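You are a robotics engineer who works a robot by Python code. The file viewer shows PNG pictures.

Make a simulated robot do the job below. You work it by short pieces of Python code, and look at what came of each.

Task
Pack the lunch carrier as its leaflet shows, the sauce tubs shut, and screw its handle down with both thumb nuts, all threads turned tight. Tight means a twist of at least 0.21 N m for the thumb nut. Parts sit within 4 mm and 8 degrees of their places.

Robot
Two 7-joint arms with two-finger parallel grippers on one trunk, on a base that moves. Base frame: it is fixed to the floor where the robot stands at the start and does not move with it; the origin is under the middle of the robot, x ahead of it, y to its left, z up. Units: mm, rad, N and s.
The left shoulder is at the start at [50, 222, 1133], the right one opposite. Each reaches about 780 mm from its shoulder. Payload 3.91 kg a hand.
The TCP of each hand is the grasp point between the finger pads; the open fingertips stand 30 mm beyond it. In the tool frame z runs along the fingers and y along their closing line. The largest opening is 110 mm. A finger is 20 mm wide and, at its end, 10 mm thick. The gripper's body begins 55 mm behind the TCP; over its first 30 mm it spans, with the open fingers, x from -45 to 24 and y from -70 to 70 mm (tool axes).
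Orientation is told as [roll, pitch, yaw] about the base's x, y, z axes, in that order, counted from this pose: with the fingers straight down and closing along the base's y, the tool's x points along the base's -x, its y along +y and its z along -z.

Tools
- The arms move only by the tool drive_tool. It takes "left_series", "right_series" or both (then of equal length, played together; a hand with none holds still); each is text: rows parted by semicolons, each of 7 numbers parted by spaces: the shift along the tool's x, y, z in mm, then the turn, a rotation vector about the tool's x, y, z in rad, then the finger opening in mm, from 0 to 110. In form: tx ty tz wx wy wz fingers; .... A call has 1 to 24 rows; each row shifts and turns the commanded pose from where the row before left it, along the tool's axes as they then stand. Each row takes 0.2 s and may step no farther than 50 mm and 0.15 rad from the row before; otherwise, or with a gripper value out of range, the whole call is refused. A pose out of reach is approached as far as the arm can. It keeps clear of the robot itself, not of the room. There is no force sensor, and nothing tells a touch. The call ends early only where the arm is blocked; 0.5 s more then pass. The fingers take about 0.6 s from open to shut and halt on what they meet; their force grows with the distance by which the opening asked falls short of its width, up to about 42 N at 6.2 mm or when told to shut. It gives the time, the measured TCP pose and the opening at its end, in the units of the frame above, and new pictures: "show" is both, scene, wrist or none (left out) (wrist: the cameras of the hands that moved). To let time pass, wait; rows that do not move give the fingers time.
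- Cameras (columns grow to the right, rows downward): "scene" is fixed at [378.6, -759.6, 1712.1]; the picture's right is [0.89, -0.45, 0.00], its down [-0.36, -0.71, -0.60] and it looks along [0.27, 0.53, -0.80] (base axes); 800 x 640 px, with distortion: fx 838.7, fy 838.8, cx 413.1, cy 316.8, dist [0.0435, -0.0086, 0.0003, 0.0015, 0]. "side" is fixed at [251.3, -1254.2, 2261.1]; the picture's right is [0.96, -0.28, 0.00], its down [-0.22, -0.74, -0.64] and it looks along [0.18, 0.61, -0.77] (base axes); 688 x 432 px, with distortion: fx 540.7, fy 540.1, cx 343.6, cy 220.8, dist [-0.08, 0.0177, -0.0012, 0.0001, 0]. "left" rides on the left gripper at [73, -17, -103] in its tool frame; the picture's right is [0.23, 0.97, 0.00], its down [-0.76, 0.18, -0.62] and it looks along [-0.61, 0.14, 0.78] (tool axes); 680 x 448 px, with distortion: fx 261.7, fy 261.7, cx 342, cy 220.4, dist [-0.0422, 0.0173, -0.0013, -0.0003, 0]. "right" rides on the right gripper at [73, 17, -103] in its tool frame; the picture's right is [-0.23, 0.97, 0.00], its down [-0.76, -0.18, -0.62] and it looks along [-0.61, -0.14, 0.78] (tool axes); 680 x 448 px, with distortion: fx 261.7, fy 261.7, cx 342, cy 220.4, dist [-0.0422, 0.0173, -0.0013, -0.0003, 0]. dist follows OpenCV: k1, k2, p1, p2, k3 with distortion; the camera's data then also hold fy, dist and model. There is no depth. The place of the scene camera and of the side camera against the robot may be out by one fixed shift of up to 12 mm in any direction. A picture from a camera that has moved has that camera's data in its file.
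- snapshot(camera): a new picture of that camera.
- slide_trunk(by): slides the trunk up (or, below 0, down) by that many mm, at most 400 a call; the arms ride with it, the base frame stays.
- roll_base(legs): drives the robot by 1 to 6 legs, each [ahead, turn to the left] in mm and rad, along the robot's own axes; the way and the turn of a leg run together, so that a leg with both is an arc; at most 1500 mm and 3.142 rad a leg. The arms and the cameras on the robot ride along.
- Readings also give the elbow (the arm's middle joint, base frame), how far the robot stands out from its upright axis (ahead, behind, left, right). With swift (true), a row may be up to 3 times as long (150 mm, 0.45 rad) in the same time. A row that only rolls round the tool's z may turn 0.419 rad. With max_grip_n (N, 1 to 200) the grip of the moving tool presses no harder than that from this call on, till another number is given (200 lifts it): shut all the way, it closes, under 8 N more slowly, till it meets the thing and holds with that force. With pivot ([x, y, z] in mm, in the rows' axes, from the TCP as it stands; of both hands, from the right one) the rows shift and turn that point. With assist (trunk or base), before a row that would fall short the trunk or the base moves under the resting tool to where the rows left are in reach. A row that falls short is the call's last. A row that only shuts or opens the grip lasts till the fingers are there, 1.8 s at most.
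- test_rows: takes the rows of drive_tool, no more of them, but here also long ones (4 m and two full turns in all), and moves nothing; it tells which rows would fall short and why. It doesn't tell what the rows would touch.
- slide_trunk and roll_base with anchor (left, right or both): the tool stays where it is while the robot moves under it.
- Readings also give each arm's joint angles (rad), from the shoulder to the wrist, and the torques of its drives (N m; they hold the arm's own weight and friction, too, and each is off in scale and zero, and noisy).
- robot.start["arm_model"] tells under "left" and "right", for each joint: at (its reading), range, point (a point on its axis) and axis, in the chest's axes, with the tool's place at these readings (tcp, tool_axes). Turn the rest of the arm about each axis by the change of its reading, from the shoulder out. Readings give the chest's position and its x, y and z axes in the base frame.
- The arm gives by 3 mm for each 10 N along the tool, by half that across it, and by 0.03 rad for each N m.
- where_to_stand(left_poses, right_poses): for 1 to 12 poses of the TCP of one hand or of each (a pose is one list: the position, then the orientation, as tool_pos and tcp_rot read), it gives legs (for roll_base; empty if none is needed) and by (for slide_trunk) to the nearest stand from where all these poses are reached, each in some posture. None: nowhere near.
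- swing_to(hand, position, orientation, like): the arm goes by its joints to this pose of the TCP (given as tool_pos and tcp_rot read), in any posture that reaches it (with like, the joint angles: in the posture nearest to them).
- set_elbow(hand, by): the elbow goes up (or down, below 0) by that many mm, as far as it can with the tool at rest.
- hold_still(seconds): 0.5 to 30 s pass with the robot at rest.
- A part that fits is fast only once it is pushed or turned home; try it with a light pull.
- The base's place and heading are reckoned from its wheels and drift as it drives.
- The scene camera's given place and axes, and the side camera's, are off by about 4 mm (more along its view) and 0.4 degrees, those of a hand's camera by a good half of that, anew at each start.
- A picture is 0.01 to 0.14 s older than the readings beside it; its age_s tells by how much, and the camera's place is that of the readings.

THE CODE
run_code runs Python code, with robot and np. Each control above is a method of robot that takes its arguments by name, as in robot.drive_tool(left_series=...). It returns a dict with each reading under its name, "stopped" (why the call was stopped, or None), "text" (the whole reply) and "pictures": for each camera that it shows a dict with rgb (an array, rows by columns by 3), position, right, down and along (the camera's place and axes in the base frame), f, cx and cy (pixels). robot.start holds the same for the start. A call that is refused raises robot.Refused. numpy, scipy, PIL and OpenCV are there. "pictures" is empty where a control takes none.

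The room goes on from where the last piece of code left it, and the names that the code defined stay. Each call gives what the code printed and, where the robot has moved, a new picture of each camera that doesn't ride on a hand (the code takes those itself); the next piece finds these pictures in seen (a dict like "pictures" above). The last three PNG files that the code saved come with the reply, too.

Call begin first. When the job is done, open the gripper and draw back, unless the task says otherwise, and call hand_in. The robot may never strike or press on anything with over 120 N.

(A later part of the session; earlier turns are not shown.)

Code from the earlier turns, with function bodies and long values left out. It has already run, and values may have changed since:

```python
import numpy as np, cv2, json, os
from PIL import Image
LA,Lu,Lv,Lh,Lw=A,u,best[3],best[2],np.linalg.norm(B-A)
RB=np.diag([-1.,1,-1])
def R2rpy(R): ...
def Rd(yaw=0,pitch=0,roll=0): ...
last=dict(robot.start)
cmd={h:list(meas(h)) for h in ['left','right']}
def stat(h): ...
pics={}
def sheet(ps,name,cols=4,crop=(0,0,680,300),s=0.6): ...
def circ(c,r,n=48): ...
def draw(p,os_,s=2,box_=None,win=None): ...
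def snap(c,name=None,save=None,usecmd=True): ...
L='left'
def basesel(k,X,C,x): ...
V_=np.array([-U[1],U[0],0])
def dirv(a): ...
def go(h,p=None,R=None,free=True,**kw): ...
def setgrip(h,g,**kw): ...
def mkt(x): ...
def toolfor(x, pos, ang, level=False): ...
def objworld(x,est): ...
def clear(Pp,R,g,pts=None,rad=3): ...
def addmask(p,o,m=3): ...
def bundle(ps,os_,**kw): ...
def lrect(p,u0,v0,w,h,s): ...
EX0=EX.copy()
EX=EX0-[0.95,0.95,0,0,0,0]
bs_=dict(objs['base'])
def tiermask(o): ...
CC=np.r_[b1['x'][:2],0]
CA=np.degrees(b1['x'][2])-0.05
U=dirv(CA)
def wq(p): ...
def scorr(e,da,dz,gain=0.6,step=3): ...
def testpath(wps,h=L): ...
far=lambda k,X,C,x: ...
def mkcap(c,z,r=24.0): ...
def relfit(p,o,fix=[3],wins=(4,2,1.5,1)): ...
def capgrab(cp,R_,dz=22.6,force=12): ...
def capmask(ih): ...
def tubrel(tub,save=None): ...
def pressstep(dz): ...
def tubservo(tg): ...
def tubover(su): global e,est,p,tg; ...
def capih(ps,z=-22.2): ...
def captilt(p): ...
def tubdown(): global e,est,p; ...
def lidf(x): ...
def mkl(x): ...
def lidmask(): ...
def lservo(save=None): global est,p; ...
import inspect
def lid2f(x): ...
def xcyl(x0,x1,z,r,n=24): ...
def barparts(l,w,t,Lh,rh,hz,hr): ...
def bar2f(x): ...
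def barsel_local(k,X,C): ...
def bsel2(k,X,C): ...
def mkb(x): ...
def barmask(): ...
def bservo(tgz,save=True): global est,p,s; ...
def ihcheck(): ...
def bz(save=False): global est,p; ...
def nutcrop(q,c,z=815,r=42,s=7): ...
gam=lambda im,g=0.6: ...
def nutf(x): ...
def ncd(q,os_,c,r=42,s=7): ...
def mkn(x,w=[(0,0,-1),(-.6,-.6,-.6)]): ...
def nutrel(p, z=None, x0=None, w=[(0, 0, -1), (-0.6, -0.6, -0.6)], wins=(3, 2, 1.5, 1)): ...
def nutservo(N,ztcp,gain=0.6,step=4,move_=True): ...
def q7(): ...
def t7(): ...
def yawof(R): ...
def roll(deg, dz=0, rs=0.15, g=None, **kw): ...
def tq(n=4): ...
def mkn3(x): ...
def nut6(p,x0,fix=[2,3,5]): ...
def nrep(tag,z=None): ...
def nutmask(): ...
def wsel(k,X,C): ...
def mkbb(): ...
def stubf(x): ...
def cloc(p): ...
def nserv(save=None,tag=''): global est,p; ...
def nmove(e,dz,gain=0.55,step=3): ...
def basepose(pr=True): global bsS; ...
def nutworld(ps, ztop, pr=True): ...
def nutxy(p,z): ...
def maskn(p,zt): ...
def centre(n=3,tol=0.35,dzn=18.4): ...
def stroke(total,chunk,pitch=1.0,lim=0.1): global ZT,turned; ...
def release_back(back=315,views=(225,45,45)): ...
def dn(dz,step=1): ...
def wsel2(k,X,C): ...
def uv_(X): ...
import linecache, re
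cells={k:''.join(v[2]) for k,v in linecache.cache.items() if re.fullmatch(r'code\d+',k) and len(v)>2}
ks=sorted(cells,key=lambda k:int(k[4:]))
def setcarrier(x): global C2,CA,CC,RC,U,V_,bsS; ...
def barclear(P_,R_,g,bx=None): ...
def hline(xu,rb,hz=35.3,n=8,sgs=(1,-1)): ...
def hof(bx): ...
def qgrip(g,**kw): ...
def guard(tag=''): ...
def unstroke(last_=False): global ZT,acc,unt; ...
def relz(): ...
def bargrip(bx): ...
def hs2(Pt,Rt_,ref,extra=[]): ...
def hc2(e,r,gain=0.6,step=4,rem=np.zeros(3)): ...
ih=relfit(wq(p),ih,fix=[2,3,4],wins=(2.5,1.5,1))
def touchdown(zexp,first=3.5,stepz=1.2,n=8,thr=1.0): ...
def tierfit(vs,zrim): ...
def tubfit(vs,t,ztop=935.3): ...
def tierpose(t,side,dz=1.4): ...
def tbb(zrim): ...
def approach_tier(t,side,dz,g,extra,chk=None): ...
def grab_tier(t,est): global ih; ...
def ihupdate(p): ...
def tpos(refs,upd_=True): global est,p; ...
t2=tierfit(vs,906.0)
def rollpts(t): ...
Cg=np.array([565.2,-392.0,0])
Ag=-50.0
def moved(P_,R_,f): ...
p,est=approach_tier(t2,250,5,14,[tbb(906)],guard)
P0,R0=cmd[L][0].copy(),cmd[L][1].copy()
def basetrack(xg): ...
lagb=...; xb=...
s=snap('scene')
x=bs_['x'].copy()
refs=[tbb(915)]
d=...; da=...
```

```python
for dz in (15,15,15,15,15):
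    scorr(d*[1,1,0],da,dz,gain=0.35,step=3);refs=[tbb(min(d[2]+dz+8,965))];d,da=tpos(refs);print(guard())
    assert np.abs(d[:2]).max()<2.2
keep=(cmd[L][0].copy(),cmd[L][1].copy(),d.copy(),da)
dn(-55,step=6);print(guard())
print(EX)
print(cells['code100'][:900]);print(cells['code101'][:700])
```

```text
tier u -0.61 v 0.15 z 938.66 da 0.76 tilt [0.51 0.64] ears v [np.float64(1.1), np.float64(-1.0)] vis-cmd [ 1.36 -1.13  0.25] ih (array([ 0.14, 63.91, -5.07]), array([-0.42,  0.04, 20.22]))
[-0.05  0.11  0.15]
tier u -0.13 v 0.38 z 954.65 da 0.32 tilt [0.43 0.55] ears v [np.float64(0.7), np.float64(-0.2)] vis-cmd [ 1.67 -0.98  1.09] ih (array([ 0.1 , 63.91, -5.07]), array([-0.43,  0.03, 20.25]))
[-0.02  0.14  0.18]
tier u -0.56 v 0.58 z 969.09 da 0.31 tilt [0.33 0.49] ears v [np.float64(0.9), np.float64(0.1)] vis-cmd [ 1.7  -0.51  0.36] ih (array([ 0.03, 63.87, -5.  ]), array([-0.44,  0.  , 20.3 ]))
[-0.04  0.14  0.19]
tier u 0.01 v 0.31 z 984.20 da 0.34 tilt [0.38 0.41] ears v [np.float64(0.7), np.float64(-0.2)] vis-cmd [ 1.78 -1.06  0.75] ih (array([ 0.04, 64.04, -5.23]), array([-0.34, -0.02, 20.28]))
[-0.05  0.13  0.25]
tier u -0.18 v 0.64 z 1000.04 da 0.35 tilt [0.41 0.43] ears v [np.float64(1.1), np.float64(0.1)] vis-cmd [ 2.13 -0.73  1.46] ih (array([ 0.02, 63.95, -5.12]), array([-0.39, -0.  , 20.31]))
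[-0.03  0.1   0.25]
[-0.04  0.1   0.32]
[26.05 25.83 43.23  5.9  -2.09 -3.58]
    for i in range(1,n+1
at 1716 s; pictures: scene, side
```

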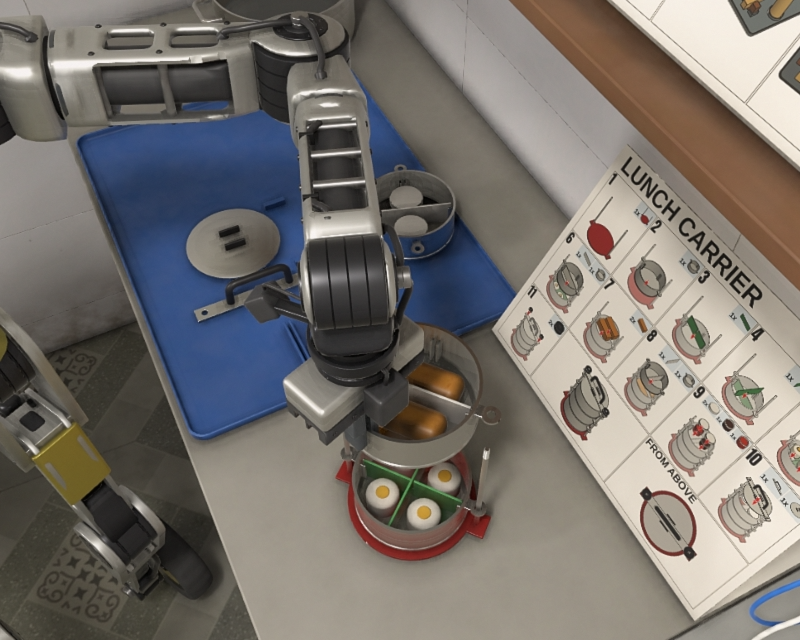

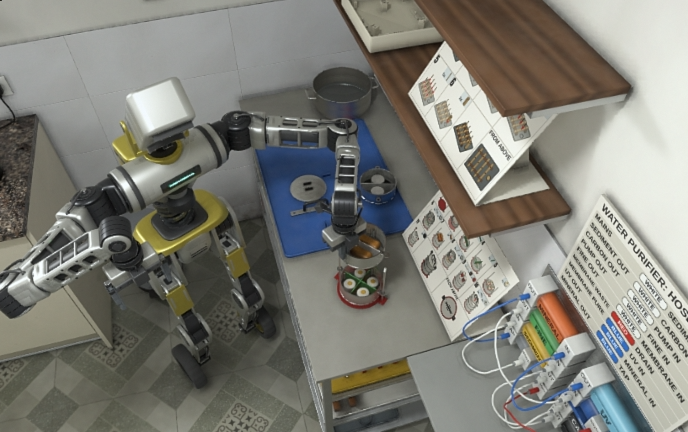

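```python
Pup=cmd[L][0].copy();Rup=cmd[L][1].copy();F=Rup@RB;vs=[]
for hx,hy in ((-25,-40),(30,-45),(85,-50)):
    P_=CC-F@np.array([hx,hy,0.]);P_[2]=Pup[2];print(P_)
    go(L,P_,free=False,quiet=True,step=8);q=snap(L);addmask(q,tiermask(ih));vs.append(q)
s=snap('scene')
def basefit_and_tier(vs,s,zrim):
    b=tbb(zrim);b['x']=bs_['x'].copy();b['fix']=list(range(3,10))
    t=mkt([CC[0],CC[1],zrim,0,0,np.radians(CA)])
    for q in vs: q['sp']=0.8;q['sr']=0.08
    bundle(vs+([s] if s else []),[b,t],wins=(3,2,1.5,1));return b,t
b1,t1=basefit_and_tier(vs,s,857.5);d=t1['x'][:3]-np.r_[b1['x'][:2],0];print('base',b1['x'][:2],np.degrees(b1['x'][2]),'tier1',d@U,d@V_,d[2],np.degrees(t1['x'][3:5]),np.degrees(t1['x'][5]-b1['x'][2]),[q['d'][:3] for q in vs])
def eggs(ps,t,b):
    a=np.degrees(t['x'][5]);out=[]
    for su,sv in [(1,1),(1,-1),(-1,-1),(-1,1)]:
        c=np.r_[t['x'][:2],0]+26.5*(su*dirv(a)+sv*dirv(a+90))
        o=dict(x=np.r_[c[:2],840,7.65],f=lambda x:[circ(x[:3],x[3],32)],w=(0,0,-1),thr=12,fix=[3])
        bundle(ps,[o],wins=(5,3,1.5,1),poses=False,verbose=False);d=np.r_[o['x'][:2]-t['x'][:2],0];d2=np.r_[o['x'][:2]-b['x'][:2],0];ab_=np.degrees(b['x'][2])
        print('egg u,v %.1f %.1f'%(d@dirv(a),d@dirv(a+90)),'vs base %.1f %.1f'%(d2@dirv(ab_),d2@dirv(ab_+90)),'z %.1f'%o['x'][2]);out.append(o)
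    return out
eo=eggs(vs+[s],t1,b1)
sheet([draw(q,eo+[t1],s=4,box_=(200,10,420,220)) for q in vs]+[draw(s,eo+[t1],s=5,box_=(330,410,506,578))],'a.png',cols=2,s=1)
```

```text
[ 611.3  -405.   1058.88]
[ 598.28 -351.33 1058.88]
[ 585.26 -297.66 1058.88]
n 1389 median |r| 0.252 inl 0.88
base [ 565.45 -393.78] -50.89754028453567 tier1 0.14082530048989117 0.24998825430732238 858.0604819741261 [0.12 0.79] -0.7952123782217666 [array([ 0.25, -0.63,  0.95]), array([0.67, 0.35, 0.54]), array([0.41, 0.01, 0.47])]
egg u,v 29.8 23.5 vs base 30.2 23.3 z 840.2
egg u,v 26.3 -26.1 vs base 26.1 -26.2 z 840.2
egg u,v -25.3 -23.2 vs base -25.5 -22.6 z 840.3
egg u,v -21.4 29.3 vs base -20.9 29.9 z 840.2
at 1723 s; pictures: scene, side, a.png
```

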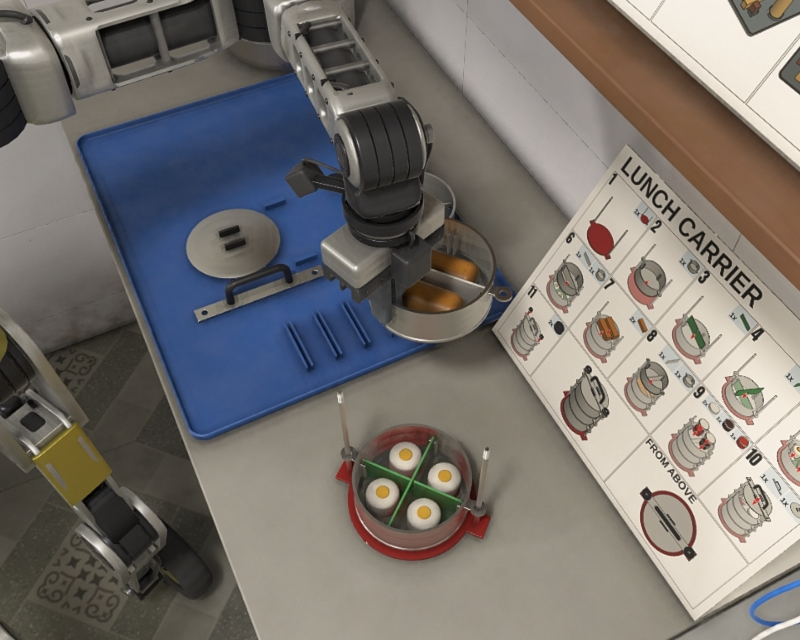

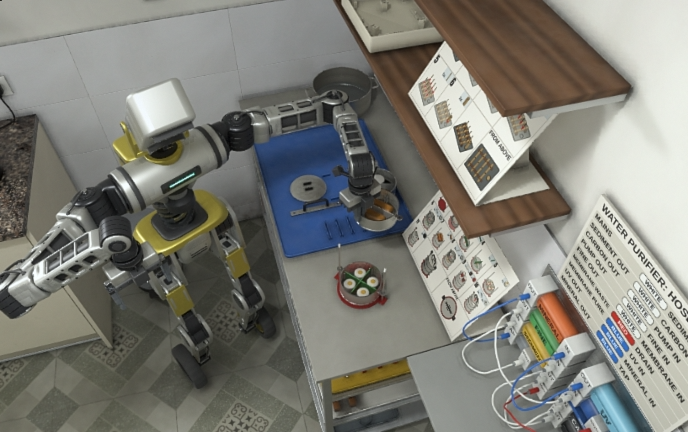

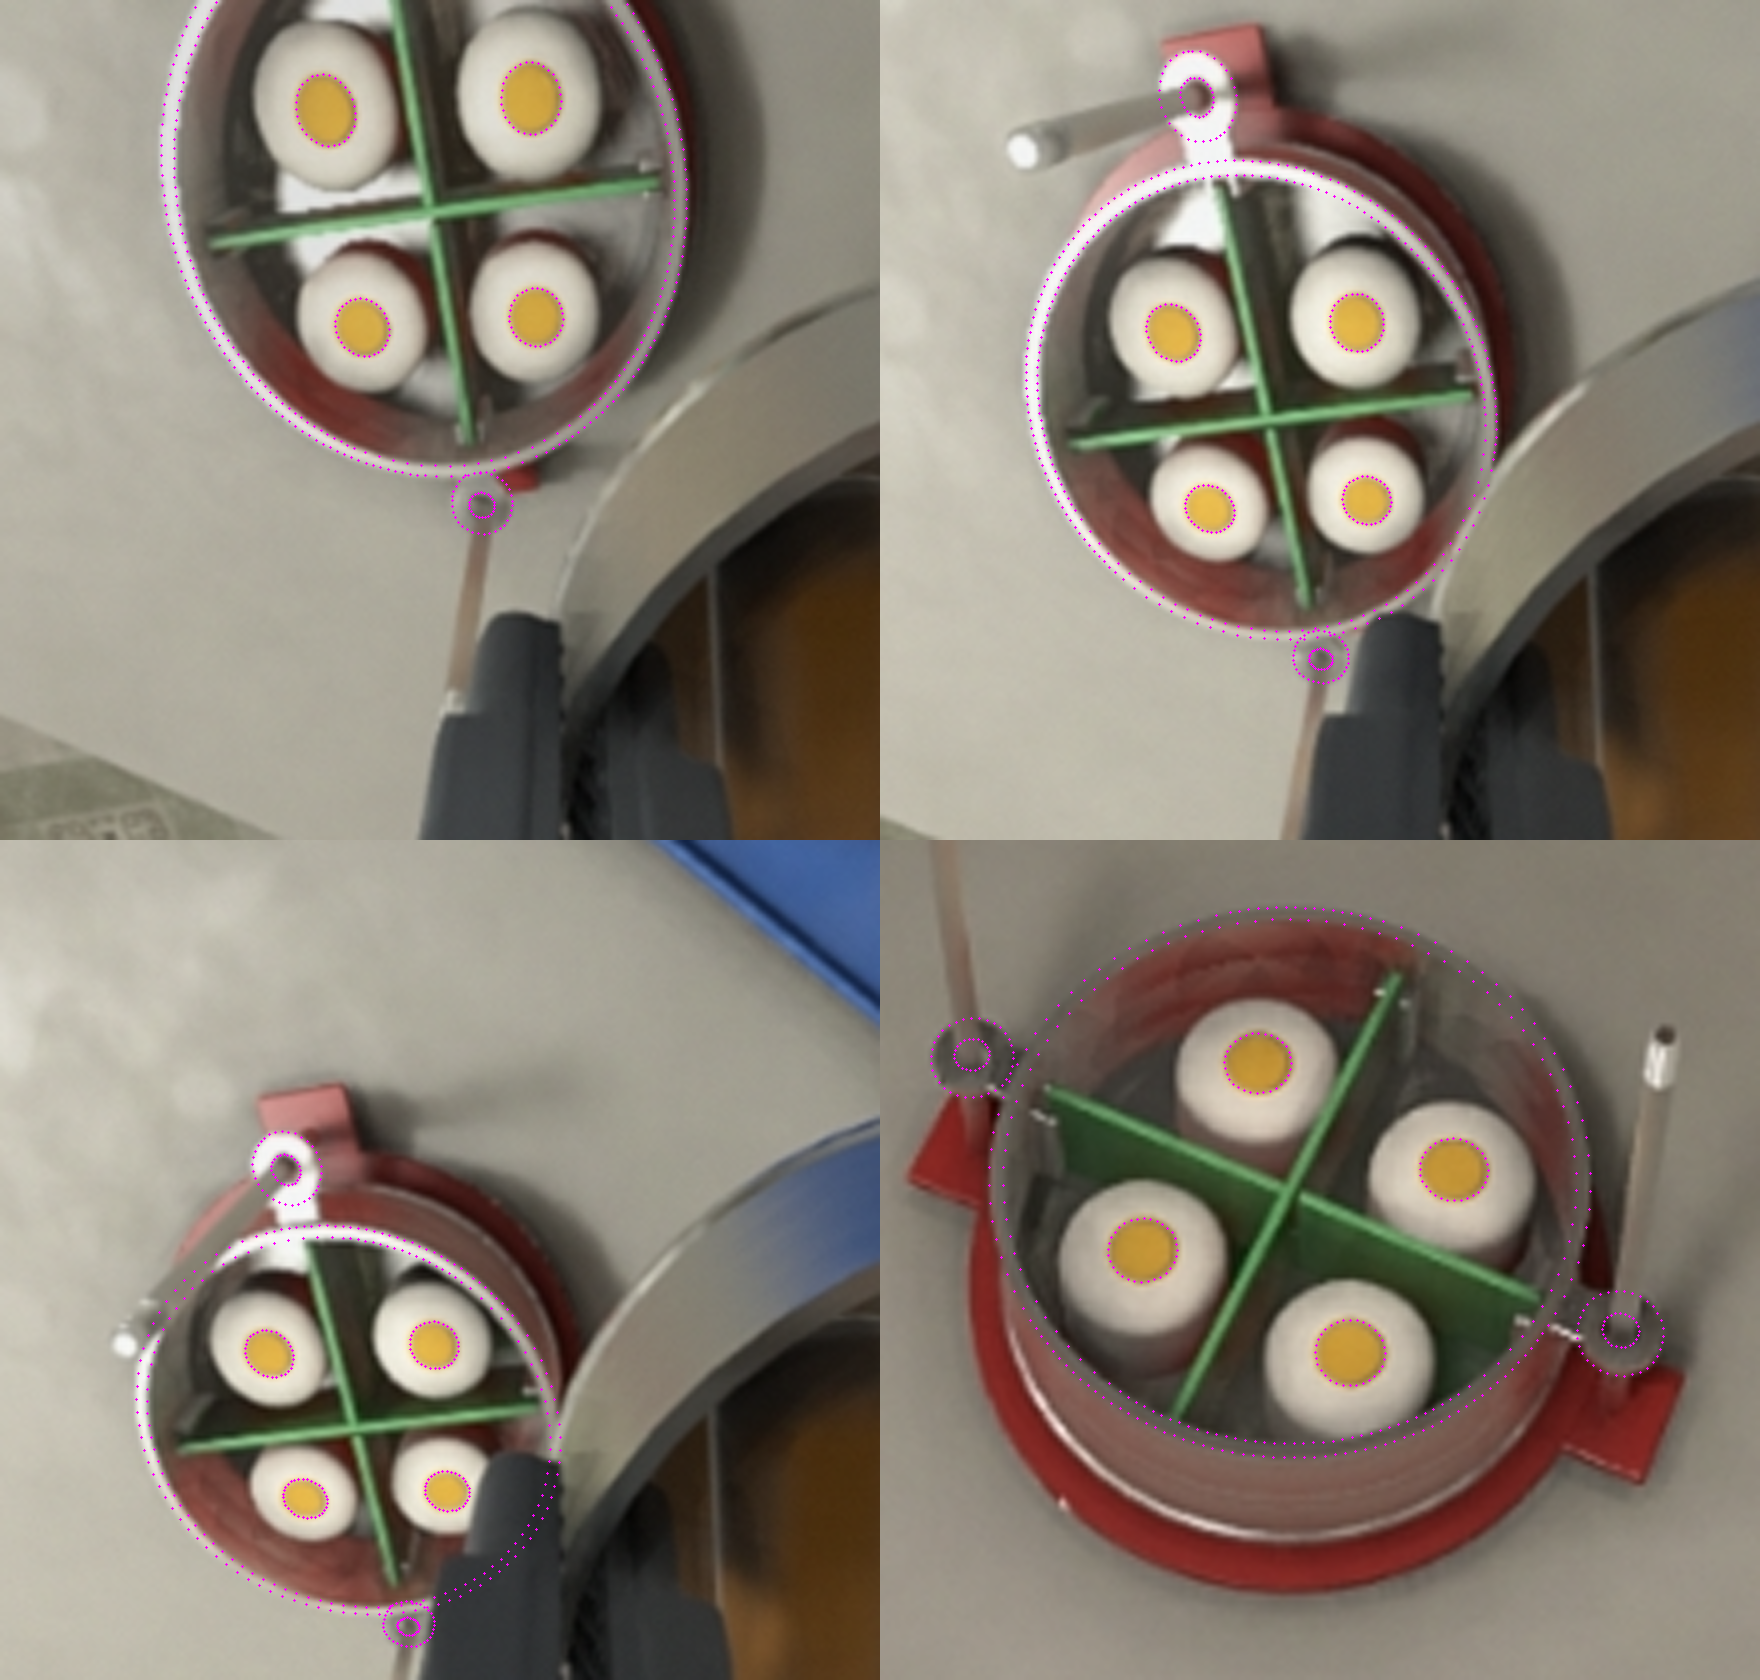

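```python
setcarrier(b1['x']);b_ref=basepose()
T2P=np.array([660,215.]);A2=-90.0
Pt,Rt=toolfor(ih['x'],np.r_[T2P,855.4],A2,True);print(Pt,np.degrees(R2rpy(Rt)))
path=[(np.array([600,-150,1058.]),Rd(-85)),(np.array([610,100,1020.]),Rt),(Pt+[0,0,80],Rt),(Pt+[0,0,14],Rt)]
print(testpath(path+[(Pt,Rt)]))
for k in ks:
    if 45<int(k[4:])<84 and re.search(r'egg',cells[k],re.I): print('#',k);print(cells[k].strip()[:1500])
```

```text
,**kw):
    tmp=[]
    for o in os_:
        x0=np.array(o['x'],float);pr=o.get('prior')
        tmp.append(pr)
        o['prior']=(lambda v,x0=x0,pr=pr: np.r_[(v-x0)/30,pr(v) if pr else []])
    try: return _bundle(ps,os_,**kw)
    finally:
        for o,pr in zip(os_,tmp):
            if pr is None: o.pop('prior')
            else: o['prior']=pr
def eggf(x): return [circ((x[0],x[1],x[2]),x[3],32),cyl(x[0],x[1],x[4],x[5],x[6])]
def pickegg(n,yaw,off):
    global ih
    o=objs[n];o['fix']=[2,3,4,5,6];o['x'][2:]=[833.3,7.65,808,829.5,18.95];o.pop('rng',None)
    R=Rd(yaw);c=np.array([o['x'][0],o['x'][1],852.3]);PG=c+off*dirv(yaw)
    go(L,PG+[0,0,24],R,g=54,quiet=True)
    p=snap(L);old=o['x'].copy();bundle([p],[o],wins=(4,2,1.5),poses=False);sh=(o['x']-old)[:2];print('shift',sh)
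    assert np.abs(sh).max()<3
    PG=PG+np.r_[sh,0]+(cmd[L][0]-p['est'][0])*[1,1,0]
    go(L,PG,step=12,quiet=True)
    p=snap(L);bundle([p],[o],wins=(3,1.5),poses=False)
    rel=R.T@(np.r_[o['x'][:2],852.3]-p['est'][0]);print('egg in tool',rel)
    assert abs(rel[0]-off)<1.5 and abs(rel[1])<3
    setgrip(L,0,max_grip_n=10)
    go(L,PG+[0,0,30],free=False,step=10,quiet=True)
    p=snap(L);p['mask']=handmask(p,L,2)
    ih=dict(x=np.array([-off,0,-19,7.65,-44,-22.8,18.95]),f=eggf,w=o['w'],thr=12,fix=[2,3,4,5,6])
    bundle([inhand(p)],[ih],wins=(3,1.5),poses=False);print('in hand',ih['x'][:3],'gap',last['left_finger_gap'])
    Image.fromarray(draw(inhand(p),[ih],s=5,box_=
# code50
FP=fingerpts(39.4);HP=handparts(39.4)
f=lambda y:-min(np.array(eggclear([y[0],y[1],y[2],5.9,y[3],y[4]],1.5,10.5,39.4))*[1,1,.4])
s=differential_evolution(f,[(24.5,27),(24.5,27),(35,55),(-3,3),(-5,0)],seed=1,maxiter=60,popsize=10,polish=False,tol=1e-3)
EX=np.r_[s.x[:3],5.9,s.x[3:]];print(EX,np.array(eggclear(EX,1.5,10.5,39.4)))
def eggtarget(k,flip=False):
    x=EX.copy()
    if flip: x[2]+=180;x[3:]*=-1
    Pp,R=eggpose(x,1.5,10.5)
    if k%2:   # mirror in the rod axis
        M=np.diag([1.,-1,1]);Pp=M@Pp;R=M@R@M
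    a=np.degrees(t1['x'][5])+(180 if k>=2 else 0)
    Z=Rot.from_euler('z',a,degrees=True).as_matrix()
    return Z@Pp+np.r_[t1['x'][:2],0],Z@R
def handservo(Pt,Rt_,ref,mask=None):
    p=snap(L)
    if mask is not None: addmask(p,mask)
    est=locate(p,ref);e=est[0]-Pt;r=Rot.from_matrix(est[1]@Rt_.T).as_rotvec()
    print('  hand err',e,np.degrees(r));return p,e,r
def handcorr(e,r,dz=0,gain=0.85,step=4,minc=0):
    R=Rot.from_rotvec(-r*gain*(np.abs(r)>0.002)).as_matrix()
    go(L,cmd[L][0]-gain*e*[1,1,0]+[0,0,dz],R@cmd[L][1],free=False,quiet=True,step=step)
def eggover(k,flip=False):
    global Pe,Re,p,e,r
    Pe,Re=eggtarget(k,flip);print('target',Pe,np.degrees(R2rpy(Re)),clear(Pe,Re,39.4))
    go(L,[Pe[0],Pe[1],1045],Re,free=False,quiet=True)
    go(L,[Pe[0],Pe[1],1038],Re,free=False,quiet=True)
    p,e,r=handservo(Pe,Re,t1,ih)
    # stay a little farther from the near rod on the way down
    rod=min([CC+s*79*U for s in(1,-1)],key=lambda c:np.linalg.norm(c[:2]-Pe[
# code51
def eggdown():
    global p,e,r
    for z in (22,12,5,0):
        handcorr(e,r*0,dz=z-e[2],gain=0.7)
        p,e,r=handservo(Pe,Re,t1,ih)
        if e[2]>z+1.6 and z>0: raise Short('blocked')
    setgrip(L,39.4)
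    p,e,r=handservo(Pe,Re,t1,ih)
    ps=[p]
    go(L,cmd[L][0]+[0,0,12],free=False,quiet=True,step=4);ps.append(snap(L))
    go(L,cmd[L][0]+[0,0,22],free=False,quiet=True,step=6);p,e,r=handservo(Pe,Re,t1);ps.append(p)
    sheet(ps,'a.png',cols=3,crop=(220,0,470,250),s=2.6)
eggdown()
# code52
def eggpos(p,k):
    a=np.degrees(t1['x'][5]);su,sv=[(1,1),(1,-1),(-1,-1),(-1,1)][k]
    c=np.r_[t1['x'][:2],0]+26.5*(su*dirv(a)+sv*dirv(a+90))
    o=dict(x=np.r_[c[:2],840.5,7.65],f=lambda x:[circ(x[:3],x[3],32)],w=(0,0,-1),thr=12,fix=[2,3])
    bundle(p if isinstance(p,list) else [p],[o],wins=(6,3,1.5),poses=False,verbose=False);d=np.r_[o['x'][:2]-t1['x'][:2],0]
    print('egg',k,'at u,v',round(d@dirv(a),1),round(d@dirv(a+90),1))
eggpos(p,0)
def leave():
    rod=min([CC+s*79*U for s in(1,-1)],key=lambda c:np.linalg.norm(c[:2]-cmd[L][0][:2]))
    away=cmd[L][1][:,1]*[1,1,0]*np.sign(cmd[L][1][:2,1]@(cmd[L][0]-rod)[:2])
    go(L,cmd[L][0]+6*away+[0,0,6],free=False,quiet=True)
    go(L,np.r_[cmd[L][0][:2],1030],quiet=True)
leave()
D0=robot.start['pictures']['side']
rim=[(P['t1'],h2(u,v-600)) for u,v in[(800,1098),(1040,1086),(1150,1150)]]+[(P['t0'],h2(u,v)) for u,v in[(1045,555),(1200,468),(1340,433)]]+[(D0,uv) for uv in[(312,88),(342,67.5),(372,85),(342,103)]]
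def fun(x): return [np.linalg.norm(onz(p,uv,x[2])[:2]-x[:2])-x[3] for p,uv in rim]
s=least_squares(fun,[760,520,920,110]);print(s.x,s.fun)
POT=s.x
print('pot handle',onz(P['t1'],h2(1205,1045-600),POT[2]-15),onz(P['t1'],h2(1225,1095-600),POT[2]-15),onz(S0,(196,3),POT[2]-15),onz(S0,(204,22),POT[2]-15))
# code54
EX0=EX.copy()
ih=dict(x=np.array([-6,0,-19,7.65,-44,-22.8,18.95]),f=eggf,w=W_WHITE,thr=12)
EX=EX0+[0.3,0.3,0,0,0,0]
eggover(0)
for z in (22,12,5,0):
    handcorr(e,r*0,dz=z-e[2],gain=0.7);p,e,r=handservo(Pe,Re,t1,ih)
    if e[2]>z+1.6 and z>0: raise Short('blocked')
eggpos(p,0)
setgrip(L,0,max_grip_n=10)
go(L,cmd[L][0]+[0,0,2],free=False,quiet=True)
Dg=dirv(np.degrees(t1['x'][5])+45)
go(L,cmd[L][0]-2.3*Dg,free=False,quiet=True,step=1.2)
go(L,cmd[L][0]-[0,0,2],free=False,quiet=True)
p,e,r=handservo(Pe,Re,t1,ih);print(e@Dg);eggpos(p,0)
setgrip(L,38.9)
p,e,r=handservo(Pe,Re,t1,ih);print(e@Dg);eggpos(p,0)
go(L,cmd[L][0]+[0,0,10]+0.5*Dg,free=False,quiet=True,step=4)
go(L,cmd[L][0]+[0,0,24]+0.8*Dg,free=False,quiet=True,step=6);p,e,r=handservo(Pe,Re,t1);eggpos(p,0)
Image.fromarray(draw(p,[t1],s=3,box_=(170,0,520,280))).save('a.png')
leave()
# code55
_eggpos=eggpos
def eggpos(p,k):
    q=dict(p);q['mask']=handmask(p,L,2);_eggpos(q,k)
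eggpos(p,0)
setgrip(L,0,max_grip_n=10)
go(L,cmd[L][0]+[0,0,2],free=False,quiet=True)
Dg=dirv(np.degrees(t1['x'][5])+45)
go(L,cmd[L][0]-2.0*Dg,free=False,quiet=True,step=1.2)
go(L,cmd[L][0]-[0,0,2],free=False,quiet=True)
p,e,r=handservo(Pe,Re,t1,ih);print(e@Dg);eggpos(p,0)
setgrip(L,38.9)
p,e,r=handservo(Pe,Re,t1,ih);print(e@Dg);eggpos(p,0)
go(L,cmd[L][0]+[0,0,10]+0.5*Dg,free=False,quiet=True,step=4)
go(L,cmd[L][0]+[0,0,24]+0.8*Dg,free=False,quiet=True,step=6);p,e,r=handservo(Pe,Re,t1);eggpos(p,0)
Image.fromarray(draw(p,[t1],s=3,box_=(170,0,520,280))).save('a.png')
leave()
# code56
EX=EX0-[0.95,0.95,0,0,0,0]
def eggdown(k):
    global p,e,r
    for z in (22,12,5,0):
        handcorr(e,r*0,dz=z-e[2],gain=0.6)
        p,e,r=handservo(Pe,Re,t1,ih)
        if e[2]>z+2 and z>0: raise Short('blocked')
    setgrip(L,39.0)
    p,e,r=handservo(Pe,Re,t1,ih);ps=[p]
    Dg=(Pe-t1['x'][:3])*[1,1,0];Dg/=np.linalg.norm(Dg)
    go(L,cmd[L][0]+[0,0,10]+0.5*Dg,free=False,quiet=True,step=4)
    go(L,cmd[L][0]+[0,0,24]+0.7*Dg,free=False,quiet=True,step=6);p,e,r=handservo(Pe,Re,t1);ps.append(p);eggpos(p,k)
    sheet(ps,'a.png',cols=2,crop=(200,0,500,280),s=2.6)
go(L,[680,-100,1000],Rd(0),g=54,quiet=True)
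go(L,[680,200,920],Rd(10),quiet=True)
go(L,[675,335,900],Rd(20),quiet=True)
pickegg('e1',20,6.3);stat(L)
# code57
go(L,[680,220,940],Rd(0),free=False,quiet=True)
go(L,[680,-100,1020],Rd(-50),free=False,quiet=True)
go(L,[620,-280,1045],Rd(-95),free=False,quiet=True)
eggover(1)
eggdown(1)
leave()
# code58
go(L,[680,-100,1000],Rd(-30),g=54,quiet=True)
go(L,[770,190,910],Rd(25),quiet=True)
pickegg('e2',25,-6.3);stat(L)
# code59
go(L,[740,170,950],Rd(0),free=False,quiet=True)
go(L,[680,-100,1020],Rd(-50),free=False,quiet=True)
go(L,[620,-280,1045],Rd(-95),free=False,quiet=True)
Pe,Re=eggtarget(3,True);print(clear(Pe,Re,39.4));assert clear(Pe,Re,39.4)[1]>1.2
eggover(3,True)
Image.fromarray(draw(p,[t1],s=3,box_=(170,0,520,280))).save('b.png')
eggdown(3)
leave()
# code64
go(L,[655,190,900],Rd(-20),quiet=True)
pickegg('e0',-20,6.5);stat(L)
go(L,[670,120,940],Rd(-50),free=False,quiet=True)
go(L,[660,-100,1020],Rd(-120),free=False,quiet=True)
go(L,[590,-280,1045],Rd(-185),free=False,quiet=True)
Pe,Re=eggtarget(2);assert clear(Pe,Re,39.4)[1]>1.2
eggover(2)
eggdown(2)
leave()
at 1723 s; pictures: scene, side
```

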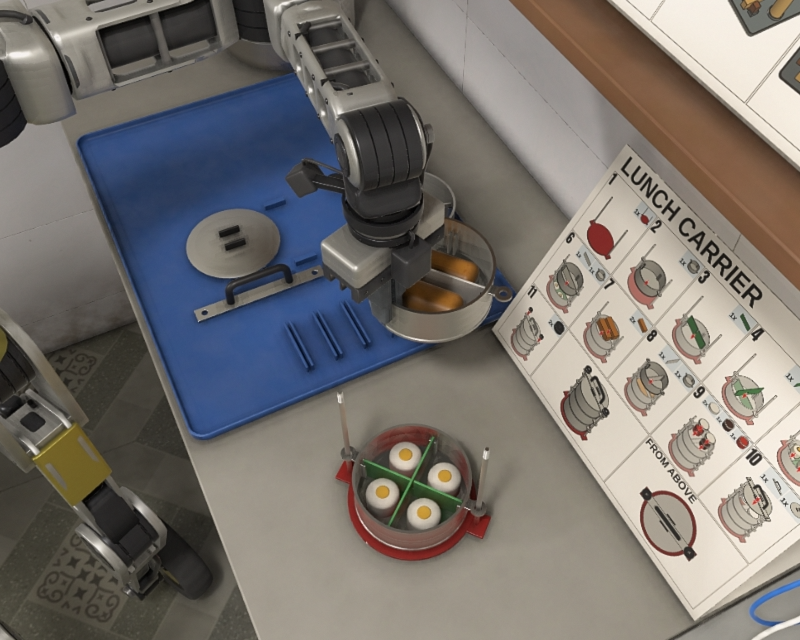

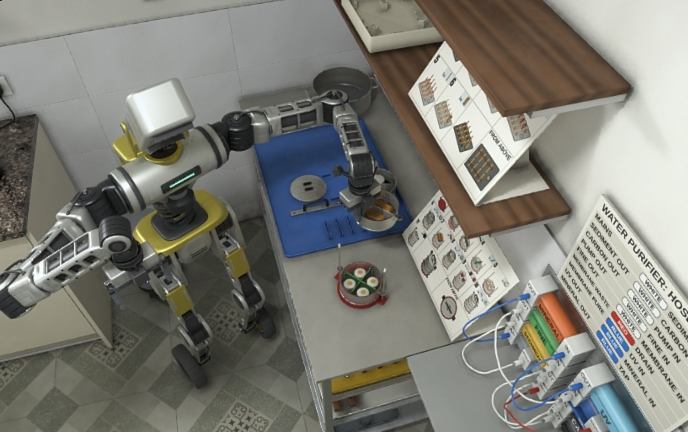

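```python
print(Pt,np.degrees(R2rpy(Rt)),testpath(path+[(Pt,Rt)]));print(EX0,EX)
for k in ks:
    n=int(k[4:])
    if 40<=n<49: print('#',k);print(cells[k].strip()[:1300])
```

```text
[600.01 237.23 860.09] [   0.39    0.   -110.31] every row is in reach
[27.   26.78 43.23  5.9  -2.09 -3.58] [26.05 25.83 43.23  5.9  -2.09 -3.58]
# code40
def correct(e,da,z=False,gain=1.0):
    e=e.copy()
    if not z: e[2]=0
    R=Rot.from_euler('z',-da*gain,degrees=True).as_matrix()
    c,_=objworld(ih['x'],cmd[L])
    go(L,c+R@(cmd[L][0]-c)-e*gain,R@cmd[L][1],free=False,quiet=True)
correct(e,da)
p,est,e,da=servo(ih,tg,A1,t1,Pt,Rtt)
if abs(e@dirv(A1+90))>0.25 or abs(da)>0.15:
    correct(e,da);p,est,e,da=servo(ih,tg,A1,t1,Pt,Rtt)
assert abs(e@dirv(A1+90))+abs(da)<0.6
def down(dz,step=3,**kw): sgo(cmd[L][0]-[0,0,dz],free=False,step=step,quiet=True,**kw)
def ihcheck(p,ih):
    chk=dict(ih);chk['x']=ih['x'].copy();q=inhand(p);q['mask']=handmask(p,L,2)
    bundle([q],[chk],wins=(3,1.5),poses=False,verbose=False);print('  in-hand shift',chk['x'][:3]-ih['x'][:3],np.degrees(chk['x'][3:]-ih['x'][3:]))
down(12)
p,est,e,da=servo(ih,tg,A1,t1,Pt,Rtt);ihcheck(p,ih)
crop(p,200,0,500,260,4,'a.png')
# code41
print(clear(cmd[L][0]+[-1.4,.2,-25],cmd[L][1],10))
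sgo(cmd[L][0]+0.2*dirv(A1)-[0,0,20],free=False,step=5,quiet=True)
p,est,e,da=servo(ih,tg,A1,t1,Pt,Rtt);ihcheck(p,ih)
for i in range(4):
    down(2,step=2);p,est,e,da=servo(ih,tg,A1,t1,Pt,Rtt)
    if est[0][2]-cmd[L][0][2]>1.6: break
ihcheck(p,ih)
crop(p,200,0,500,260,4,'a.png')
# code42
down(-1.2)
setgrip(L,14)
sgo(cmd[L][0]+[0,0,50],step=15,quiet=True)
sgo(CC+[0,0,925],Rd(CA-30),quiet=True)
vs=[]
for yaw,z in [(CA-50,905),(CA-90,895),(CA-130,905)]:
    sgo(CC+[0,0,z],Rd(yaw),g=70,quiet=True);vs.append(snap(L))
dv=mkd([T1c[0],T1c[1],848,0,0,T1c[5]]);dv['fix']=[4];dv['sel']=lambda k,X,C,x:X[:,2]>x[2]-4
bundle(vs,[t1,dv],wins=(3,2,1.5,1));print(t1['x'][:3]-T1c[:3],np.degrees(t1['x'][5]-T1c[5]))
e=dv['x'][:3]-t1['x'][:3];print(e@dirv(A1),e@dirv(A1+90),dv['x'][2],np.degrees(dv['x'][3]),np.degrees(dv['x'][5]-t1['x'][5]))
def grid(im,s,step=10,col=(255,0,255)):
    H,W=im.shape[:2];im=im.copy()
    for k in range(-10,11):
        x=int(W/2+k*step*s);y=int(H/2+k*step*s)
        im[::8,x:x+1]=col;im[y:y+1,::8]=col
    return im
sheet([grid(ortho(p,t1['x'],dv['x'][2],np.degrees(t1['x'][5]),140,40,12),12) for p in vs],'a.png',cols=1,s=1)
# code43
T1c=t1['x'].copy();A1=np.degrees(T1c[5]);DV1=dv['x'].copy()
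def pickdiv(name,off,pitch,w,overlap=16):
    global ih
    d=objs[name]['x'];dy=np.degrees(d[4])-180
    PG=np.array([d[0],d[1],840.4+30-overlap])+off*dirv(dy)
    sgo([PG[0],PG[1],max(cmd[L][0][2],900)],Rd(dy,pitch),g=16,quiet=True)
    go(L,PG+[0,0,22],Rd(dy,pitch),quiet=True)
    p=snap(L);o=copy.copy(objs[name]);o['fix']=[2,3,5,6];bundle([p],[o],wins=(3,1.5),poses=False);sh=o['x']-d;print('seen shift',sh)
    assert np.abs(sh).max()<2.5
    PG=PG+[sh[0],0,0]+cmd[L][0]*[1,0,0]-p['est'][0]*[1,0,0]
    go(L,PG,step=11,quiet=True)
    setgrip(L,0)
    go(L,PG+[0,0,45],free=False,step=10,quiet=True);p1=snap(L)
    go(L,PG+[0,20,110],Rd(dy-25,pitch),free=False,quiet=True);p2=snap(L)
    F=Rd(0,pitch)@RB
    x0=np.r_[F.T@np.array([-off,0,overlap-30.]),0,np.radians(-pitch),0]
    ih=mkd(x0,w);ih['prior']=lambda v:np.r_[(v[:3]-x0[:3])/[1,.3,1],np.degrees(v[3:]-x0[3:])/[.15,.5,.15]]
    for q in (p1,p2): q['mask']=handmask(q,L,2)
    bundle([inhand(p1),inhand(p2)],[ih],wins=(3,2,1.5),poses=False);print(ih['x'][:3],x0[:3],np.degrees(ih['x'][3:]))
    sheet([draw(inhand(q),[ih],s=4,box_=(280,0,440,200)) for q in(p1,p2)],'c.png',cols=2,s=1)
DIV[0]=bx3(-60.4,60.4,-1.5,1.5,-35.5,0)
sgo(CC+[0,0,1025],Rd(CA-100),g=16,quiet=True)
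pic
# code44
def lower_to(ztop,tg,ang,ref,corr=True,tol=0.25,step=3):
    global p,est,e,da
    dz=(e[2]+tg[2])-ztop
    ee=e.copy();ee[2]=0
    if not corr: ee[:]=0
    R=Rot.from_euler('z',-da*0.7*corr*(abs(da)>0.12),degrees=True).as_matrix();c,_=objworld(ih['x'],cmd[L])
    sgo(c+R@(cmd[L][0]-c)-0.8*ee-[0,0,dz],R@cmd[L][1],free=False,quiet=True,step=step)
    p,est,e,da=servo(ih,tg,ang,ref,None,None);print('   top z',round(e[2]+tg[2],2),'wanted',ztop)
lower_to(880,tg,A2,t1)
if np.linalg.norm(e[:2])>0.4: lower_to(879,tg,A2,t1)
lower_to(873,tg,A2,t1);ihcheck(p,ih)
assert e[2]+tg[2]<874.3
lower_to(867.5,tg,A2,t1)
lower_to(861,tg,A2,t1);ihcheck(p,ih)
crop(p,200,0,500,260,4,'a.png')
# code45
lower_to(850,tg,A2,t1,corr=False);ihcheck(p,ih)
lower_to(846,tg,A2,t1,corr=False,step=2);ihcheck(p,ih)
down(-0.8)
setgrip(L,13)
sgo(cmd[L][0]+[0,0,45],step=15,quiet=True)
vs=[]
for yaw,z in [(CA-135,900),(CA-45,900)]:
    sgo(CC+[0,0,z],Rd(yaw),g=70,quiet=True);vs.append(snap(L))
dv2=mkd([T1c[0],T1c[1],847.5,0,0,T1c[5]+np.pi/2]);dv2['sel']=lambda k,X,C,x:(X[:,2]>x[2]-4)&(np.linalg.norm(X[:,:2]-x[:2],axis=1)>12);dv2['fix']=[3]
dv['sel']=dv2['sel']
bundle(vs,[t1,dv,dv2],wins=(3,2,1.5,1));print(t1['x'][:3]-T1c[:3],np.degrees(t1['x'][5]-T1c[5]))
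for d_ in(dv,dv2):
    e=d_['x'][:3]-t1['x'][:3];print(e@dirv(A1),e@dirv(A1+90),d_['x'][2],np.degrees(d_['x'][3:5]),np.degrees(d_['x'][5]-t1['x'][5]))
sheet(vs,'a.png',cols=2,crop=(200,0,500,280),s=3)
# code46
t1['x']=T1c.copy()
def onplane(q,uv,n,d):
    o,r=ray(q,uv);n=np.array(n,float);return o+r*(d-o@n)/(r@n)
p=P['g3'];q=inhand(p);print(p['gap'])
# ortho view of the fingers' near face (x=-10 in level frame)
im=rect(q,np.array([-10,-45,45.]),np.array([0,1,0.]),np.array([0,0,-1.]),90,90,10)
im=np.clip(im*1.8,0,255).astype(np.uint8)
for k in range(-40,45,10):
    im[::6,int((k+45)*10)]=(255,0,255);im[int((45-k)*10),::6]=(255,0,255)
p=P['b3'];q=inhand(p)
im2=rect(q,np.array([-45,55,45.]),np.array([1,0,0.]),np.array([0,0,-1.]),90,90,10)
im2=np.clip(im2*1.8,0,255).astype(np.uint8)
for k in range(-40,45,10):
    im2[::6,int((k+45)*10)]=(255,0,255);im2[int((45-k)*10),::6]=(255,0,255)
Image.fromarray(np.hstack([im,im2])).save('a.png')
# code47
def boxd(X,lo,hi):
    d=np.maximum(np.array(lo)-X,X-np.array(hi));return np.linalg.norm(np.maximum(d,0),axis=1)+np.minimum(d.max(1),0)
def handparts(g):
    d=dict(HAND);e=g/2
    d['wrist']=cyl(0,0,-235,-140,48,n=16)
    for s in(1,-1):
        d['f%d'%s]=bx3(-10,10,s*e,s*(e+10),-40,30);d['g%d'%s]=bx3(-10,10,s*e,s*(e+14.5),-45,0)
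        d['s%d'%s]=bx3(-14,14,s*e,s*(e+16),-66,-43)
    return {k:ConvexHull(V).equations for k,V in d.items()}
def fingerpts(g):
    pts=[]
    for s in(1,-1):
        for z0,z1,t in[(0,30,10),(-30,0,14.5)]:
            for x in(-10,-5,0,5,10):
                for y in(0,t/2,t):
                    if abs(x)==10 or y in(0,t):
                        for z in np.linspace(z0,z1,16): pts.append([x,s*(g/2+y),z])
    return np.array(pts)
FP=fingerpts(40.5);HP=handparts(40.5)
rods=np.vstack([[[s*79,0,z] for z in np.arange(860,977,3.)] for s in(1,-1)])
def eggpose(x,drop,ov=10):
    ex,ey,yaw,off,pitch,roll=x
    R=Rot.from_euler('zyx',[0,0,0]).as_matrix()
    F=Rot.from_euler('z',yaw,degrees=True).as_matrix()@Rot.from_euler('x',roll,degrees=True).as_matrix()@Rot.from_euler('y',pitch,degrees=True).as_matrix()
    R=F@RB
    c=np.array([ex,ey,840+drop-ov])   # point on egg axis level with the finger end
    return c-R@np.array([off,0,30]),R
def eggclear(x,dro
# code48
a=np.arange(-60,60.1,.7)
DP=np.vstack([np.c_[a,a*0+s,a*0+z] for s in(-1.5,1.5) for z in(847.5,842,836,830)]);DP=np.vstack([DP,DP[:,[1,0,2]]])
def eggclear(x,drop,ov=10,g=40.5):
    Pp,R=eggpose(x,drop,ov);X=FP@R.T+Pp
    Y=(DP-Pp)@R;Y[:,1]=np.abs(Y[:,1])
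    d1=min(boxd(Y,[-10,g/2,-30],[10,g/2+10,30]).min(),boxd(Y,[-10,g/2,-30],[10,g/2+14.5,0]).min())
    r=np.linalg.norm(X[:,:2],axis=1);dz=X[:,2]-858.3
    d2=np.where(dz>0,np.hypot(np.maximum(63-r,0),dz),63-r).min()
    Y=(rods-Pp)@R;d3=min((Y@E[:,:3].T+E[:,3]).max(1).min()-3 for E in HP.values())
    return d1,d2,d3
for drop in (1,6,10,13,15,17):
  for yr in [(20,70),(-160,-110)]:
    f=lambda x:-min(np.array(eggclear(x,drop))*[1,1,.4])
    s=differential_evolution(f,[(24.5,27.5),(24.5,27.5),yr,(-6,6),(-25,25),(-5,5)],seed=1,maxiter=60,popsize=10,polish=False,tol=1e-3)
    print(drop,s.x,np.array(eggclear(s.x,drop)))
at 1723 s; pictures: scene, side
```

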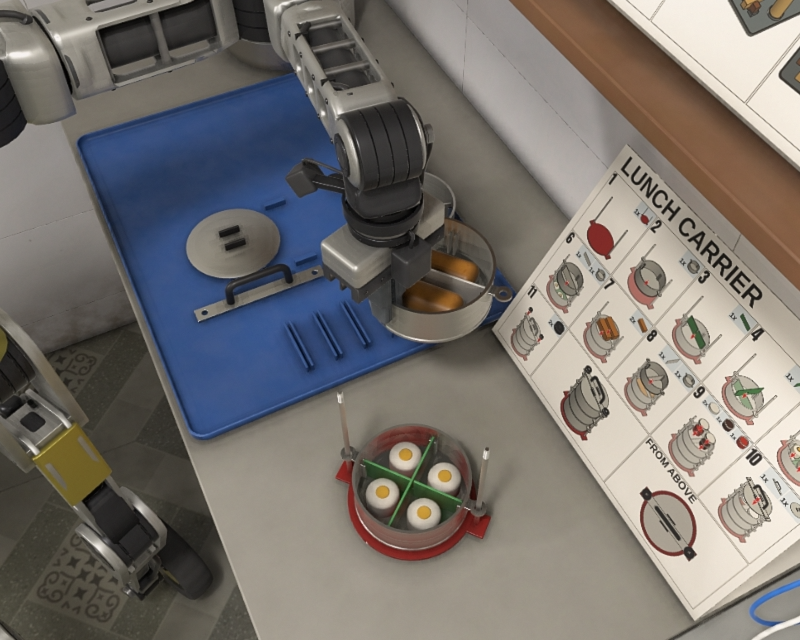

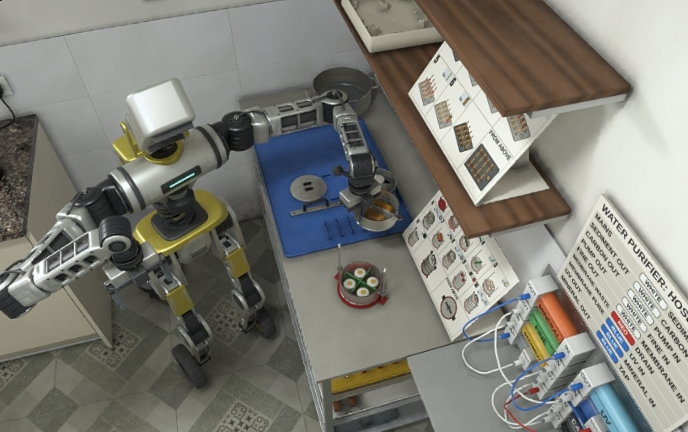

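```python
for P_,R_ in path: go(L,P_,R_,quiet=True,step=10 if P_[2]>900 else 6,rstep=0.04,free=False)
stat(L);p=snap(L);print(ihupdate(p))
q=touchdown(Pt[2]+0.5,first=4.5,thr=1.1)
setgrip(L,7);setgrip(L,13);p=snap(L)
dn(-15,step=3);dn(-30,step=8);p=snap(L)
c,R_=objworld(ih['x'],q['est']);t2t=mkt(np.r_[c[:2],855.6,0,0,np.radians(A2)]);t2t['fix']=[3,4]
bundle([p],[t2t],wins=(4,3,2,1.5,1),poses=False);print(t2t['x'][:3],np.degrees(t2t['x'][5]),p['est'][0]-cmd[L][0])
Image.fromarray(draw(p,[t2t],s=3,box_=(220,0,660,320))).save('a.png')
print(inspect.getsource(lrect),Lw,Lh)
Image.fromarray(np.hstack([lrect(pics[n],0,0,Lw,Lh,2) for n in('lf1',)])).save('b.png')
```

```text
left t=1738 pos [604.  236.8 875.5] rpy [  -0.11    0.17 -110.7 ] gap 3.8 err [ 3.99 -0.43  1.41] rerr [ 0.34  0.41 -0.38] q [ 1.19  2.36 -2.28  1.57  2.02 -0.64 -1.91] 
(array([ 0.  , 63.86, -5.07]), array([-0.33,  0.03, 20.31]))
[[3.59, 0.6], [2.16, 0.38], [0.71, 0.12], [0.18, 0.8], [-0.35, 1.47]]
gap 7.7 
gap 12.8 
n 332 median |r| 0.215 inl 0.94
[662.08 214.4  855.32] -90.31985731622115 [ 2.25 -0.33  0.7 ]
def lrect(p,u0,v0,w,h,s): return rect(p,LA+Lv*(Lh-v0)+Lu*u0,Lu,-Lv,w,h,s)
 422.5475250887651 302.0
at 1747 s; pictures: scene, side, a.png, b.png
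```

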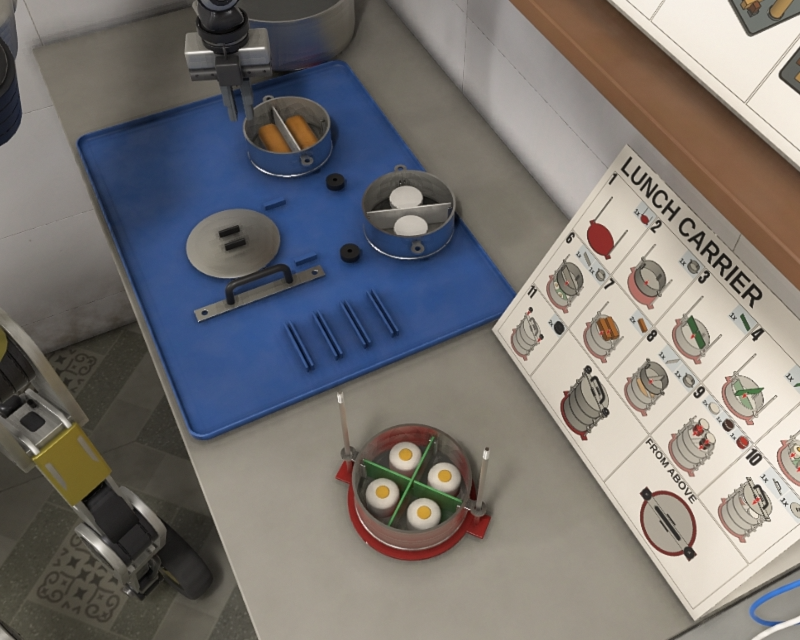

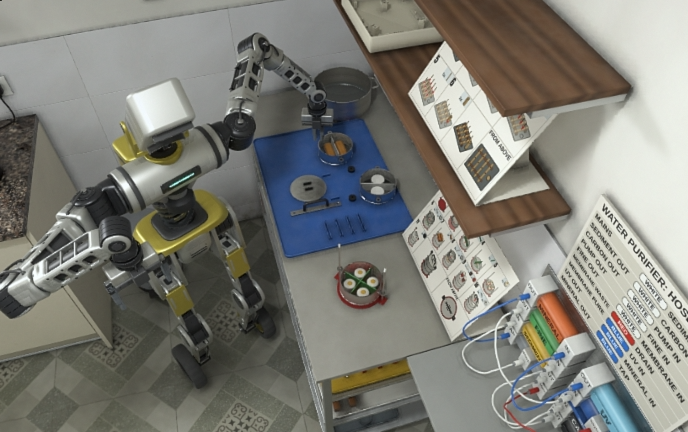

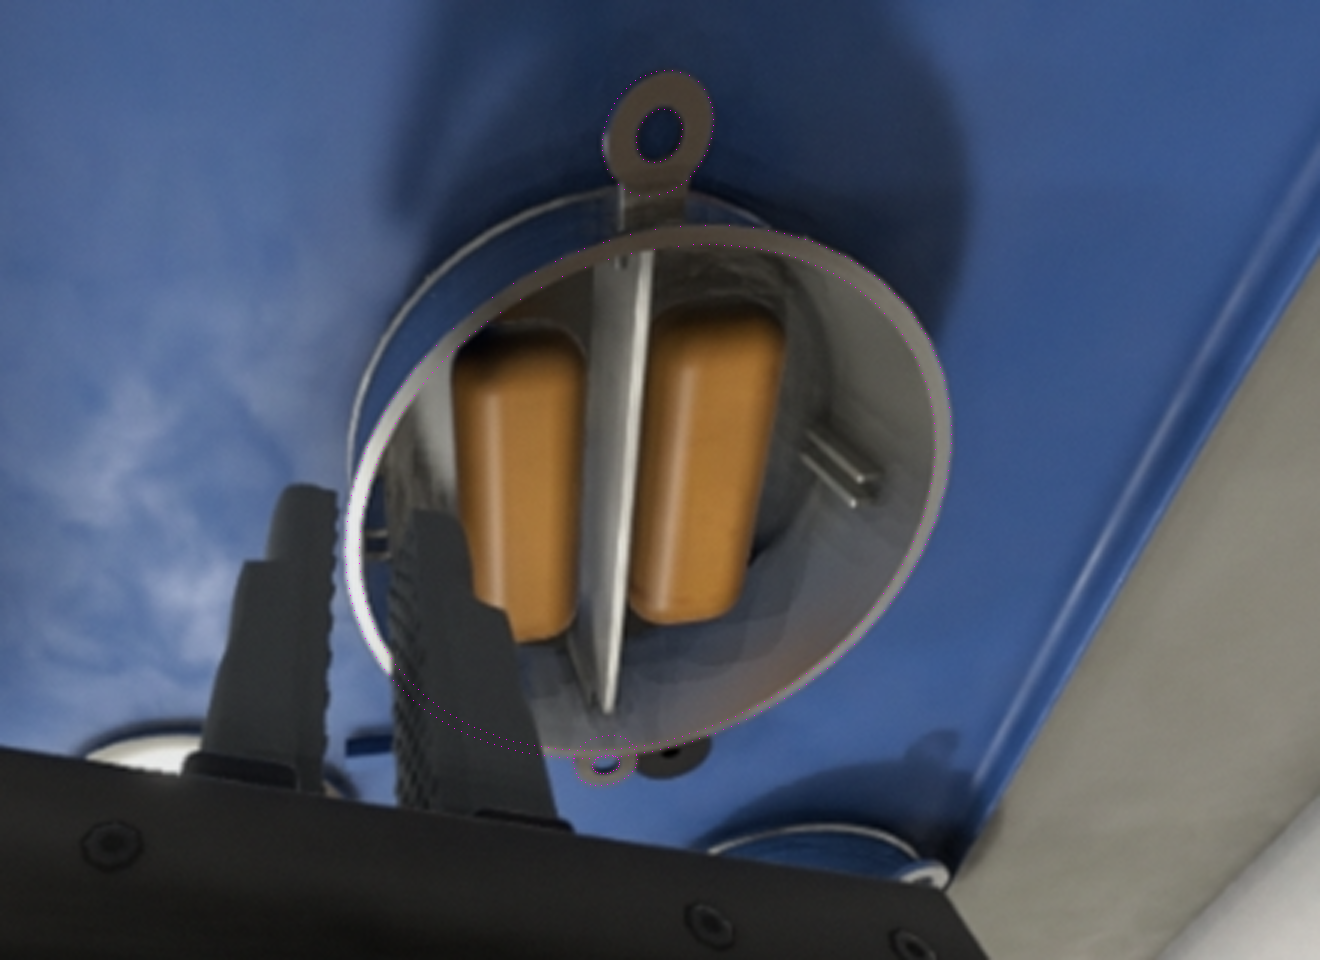

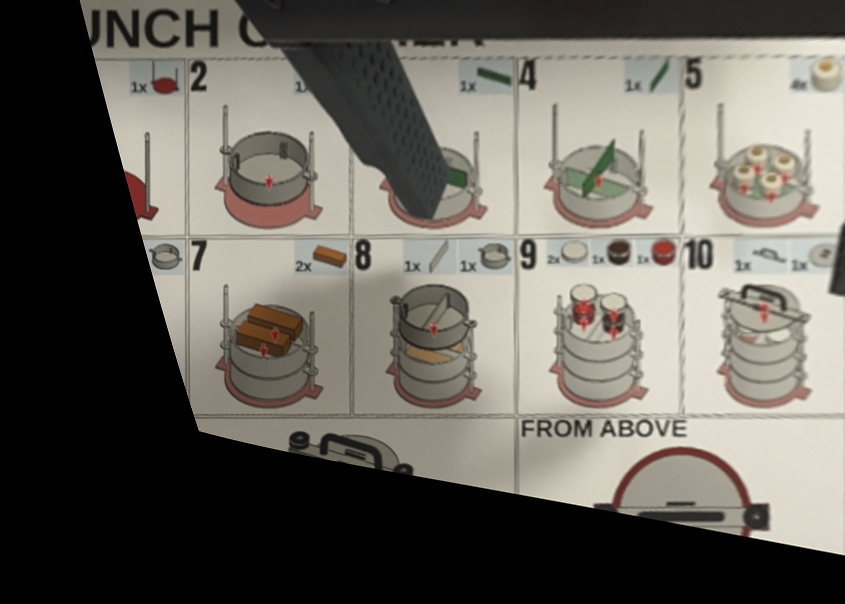

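```python
ims=[]
for n in('lf1','lf2','lf3','lf4'):
    ims.append(lrect(pics[n],342,40,80,80,11))
sheet(ims,'a.png',cols=2,s=1)
```

```text
at 1747 s; pictures: a.png
```

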